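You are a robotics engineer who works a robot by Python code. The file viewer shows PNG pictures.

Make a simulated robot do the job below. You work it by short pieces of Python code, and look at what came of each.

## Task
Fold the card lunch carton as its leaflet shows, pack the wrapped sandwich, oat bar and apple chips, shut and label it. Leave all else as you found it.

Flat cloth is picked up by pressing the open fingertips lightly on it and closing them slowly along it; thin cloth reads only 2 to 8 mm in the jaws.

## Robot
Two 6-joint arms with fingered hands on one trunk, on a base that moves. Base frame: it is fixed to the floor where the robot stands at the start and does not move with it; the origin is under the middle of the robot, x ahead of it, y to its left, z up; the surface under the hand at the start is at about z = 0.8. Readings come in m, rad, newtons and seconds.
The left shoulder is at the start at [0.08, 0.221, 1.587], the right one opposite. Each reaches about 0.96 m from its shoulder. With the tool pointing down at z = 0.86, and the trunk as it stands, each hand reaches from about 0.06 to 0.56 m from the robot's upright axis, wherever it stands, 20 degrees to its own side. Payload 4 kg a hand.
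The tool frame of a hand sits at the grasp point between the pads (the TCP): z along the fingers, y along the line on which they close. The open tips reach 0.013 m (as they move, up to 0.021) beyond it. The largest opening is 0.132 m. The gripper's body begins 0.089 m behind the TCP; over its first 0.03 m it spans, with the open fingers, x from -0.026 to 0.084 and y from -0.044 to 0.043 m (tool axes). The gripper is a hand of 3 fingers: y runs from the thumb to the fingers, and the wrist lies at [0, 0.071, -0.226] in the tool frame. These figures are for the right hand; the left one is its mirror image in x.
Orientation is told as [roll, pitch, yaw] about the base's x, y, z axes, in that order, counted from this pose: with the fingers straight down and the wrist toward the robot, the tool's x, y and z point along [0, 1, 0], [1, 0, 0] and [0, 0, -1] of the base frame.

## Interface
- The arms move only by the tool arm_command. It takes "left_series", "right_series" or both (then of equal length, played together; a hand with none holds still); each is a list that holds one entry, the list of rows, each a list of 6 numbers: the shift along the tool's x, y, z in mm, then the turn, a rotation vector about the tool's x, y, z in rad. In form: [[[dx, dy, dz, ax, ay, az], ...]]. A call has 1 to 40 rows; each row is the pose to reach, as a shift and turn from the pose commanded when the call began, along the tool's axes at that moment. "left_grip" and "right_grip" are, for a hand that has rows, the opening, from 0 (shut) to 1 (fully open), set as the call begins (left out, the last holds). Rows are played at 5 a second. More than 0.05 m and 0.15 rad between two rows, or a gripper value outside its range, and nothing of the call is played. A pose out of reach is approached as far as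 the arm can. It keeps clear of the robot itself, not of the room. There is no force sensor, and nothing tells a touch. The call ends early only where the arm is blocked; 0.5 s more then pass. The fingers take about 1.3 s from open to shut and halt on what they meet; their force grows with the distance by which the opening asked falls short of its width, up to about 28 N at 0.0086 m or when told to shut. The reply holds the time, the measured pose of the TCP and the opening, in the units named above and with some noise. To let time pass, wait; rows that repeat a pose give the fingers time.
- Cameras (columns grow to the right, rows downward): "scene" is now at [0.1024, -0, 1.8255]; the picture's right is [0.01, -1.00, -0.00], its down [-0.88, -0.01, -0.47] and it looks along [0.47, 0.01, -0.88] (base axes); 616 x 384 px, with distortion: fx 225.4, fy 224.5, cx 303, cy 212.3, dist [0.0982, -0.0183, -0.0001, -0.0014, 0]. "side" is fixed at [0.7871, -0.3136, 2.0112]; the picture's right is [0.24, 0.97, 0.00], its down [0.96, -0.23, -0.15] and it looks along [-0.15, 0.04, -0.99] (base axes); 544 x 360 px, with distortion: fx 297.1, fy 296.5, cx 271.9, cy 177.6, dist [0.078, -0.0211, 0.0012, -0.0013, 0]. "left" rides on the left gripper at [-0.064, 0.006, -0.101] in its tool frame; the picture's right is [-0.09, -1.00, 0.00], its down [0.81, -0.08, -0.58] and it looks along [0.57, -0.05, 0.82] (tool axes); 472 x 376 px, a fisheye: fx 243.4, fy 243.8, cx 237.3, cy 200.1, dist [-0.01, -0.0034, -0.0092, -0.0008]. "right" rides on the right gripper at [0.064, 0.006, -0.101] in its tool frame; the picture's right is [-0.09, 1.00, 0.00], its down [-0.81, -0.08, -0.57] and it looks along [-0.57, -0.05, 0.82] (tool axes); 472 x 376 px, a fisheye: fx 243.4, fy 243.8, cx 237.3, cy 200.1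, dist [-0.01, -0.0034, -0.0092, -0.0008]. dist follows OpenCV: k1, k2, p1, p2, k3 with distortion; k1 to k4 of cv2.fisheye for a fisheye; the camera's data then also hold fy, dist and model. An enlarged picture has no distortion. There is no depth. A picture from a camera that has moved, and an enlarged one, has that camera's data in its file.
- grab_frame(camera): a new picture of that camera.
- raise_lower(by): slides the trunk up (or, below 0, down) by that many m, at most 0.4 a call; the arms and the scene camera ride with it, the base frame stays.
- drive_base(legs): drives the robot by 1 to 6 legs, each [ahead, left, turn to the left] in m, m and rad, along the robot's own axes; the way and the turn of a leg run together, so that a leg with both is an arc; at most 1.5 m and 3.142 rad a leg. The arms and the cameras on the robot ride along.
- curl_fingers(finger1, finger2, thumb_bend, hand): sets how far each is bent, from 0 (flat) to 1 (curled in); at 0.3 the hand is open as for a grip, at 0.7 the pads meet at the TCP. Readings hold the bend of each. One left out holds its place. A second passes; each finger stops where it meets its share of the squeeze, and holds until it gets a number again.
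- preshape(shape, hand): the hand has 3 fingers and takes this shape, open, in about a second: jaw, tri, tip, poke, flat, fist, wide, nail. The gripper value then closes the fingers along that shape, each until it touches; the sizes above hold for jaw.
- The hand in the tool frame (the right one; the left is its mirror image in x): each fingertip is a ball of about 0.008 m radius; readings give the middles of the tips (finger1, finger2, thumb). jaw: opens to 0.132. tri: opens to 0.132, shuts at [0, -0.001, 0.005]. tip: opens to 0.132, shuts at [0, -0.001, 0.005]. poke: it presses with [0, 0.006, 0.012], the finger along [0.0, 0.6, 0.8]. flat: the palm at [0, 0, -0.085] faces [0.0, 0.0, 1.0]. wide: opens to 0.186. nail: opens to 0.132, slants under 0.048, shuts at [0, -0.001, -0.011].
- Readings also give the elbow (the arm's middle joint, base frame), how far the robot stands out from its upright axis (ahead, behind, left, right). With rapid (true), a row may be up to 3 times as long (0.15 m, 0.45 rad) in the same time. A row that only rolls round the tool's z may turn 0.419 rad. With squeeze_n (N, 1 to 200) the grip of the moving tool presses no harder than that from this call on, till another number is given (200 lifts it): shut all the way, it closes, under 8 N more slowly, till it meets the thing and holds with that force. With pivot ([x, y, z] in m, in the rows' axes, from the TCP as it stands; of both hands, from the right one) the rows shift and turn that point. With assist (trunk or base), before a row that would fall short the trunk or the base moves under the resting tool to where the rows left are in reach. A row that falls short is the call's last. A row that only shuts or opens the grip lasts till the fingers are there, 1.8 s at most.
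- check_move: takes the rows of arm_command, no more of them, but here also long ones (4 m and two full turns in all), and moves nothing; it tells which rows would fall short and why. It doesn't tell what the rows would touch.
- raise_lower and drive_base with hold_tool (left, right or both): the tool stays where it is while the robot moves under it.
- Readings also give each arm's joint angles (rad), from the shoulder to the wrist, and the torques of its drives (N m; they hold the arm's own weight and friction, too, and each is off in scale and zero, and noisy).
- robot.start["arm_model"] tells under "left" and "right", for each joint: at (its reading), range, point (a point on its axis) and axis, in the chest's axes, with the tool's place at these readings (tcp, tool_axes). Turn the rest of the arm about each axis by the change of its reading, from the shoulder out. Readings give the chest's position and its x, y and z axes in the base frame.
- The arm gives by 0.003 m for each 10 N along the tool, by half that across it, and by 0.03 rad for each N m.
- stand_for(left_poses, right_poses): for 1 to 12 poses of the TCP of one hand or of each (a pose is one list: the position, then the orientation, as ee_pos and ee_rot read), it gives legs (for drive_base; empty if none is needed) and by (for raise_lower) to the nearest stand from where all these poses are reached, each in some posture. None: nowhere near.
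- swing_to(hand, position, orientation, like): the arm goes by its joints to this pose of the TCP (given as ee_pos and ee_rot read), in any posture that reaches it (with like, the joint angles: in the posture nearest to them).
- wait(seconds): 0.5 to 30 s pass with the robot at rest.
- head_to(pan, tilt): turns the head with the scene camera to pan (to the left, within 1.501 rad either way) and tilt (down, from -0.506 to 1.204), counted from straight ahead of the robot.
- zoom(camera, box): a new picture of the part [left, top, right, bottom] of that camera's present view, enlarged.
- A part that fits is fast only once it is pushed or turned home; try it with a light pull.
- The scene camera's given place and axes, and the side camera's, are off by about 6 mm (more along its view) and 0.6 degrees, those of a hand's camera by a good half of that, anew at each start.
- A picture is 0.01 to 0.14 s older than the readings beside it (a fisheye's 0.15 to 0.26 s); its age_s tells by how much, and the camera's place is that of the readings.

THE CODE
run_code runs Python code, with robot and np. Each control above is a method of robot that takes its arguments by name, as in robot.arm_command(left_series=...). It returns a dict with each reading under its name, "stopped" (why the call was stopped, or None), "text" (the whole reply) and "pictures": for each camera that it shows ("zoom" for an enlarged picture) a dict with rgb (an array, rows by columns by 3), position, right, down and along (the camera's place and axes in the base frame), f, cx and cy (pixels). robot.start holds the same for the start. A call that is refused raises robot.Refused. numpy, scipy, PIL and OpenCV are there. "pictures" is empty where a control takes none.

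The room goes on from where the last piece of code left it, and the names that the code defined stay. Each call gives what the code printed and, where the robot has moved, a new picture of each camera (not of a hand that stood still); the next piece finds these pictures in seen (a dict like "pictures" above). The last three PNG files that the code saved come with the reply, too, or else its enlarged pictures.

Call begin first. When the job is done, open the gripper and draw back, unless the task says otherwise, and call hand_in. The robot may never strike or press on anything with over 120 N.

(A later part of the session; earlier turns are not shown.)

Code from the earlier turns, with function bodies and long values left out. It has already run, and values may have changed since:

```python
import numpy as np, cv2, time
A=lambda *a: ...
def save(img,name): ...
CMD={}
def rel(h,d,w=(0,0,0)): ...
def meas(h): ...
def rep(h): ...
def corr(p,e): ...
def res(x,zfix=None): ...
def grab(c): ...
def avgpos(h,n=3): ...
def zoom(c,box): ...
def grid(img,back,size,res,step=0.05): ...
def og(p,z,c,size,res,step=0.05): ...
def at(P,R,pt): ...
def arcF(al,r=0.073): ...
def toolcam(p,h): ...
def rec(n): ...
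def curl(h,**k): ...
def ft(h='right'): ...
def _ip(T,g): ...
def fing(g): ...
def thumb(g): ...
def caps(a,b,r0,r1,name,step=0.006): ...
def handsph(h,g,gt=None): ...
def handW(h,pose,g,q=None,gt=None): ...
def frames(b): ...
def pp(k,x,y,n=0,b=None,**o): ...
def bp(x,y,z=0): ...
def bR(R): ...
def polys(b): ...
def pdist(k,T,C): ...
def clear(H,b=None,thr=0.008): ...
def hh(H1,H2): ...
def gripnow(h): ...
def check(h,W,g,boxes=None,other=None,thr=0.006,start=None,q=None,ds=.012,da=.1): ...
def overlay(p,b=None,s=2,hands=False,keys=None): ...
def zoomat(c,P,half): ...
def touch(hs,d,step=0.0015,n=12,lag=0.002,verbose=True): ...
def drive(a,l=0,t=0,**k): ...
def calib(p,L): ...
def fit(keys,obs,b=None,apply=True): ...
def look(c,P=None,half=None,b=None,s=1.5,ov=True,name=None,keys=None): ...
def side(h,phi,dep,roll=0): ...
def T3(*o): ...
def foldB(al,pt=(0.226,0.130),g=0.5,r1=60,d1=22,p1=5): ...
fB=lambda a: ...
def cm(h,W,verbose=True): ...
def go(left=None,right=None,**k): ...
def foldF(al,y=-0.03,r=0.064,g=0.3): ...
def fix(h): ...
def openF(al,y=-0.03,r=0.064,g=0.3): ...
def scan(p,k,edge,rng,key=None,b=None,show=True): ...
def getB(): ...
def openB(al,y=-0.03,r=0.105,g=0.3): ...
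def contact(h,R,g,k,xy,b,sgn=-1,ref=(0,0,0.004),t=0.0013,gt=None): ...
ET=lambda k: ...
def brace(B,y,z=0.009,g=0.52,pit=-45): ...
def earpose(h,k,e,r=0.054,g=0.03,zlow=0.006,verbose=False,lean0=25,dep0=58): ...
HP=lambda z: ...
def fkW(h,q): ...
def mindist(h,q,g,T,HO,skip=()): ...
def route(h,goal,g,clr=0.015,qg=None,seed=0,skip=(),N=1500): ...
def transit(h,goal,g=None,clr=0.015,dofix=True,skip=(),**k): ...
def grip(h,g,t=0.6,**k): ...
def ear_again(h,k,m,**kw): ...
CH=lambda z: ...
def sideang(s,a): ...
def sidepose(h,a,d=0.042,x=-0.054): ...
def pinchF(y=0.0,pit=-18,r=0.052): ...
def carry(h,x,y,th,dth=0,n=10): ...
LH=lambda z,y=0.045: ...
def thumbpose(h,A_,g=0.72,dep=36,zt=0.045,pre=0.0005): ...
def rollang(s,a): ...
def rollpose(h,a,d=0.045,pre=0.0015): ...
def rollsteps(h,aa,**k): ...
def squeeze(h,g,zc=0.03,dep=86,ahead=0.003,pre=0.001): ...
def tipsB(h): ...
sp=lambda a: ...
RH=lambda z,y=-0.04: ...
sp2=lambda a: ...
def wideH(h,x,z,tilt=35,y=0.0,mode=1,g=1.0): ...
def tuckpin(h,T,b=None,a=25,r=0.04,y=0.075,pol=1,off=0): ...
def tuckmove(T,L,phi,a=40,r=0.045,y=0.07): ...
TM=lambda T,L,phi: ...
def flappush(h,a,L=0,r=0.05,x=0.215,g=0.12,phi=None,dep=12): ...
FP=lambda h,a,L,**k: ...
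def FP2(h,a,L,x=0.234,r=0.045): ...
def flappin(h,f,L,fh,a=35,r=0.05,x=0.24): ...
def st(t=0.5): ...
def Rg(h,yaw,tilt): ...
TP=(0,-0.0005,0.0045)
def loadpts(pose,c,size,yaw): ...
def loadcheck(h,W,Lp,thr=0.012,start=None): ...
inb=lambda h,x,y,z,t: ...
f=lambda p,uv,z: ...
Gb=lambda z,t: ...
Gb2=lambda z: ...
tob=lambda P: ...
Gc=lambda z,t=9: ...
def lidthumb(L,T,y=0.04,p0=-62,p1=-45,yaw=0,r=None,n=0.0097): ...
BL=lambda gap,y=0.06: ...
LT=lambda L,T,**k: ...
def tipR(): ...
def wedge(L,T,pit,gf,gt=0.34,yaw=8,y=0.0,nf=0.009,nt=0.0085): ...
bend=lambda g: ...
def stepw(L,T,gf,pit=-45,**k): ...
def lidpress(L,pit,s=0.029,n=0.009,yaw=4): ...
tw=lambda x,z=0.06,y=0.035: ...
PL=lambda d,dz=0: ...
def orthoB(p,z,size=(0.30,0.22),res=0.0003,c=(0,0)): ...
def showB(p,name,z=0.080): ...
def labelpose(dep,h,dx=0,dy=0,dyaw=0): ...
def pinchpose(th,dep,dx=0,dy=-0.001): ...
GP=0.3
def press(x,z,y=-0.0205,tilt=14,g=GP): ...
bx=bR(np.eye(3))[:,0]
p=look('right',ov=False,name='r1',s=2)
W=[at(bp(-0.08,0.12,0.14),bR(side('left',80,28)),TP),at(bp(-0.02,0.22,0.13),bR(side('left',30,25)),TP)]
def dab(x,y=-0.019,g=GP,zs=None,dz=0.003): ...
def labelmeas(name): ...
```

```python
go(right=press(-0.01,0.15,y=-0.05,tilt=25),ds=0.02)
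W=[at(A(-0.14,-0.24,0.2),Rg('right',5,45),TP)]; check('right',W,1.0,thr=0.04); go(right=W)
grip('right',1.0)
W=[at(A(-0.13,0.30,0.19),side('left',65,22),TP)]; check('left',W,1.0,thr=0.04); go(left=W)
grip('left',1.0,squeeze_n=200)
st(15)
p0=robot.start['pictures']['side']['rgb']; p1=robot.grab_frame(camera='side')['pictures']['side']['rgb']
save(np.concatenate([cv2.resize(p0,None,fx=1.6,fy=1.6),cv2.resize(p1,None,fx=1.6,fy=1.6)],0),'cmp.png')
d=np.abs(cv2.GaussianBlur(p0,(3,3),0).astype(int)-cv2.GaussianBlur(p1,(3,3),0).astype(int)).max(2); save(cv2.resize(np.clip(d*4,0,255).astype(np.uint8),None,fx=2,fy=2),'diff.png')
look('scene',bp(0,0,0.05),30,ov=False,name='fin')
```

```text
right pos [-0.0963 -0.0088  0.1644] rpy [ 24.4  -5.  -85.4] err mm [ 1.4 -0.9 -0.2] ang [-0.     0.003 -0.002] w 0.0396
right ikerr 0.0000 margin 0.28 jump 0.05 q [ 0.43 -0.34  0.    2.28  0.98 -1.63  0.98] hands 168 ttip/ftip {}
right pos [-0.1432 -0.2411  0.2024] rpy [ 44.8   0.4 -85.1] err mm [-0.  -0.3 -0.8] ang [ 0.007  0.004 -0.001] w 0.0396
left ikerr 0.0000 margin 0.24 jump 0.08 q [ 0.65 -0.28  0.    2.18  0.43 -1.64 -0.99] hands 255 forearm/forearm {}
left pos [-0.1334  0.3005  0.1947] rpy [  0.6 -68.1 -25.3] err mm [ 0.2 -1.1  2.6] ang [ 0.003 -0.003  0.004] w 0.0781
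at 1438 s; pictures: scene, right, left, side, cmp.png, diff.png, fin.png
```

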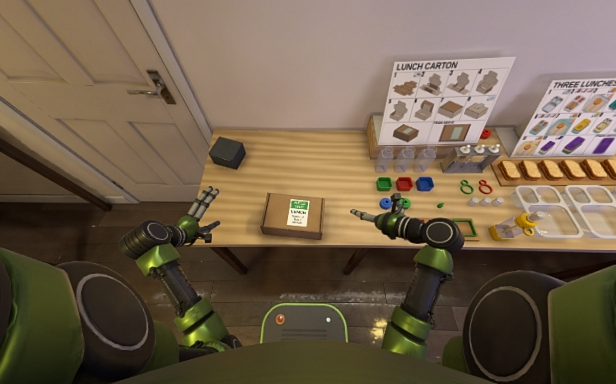

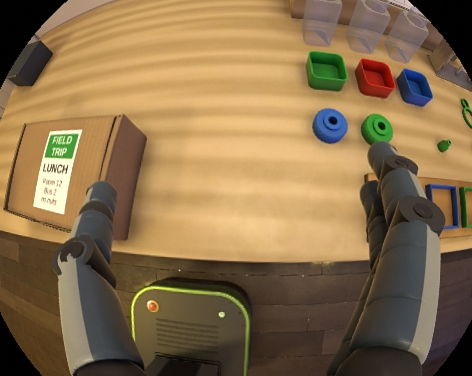

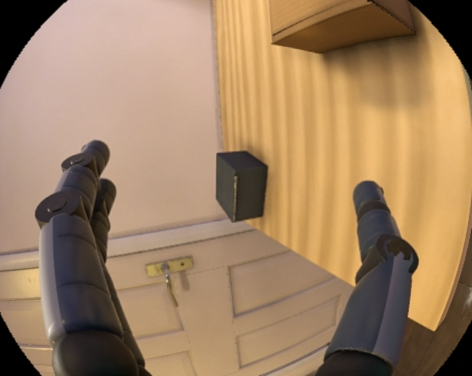

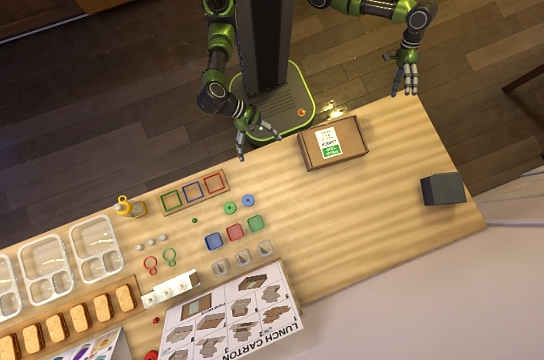

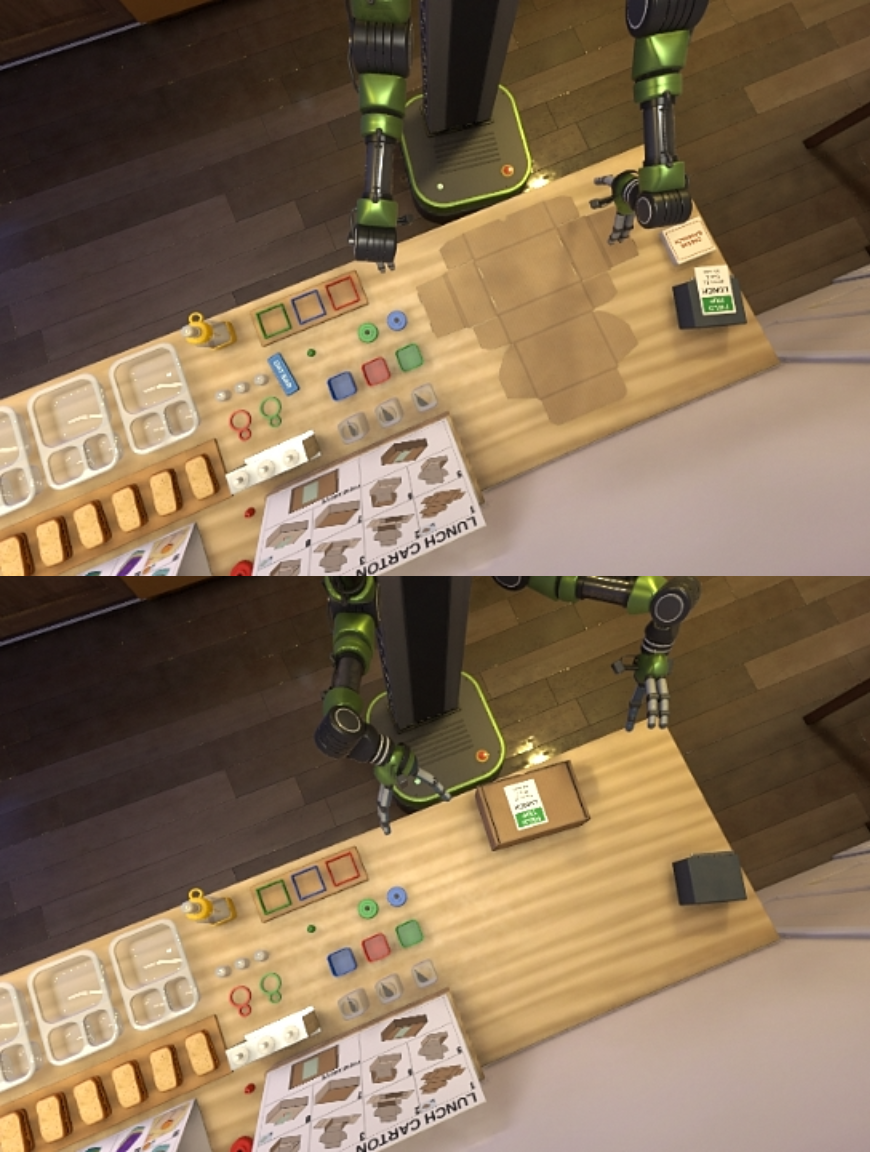

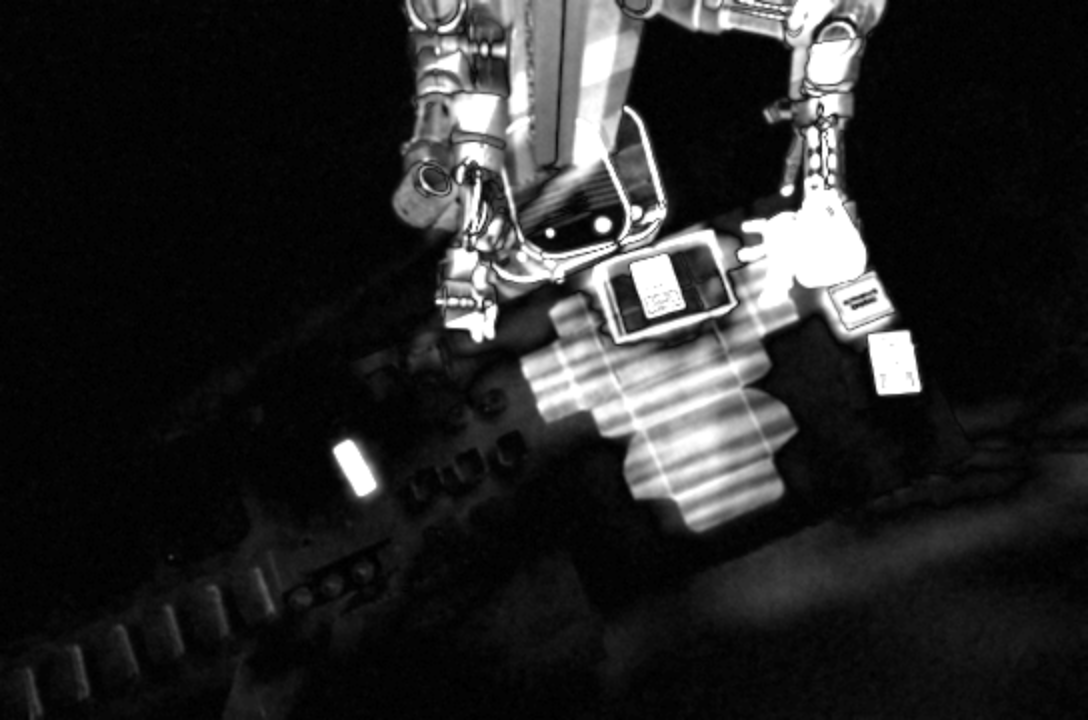

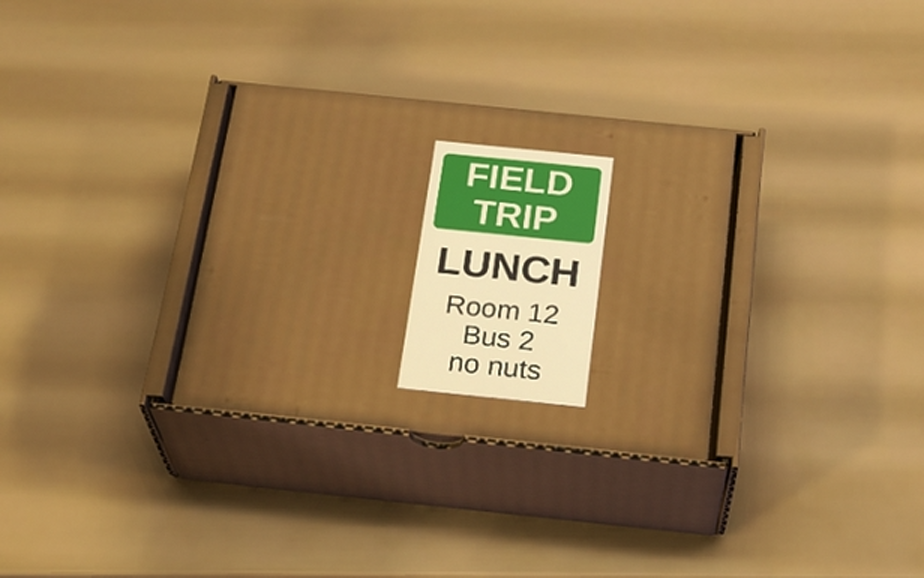

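Request:
hand_in()

```text
Handed in.
```

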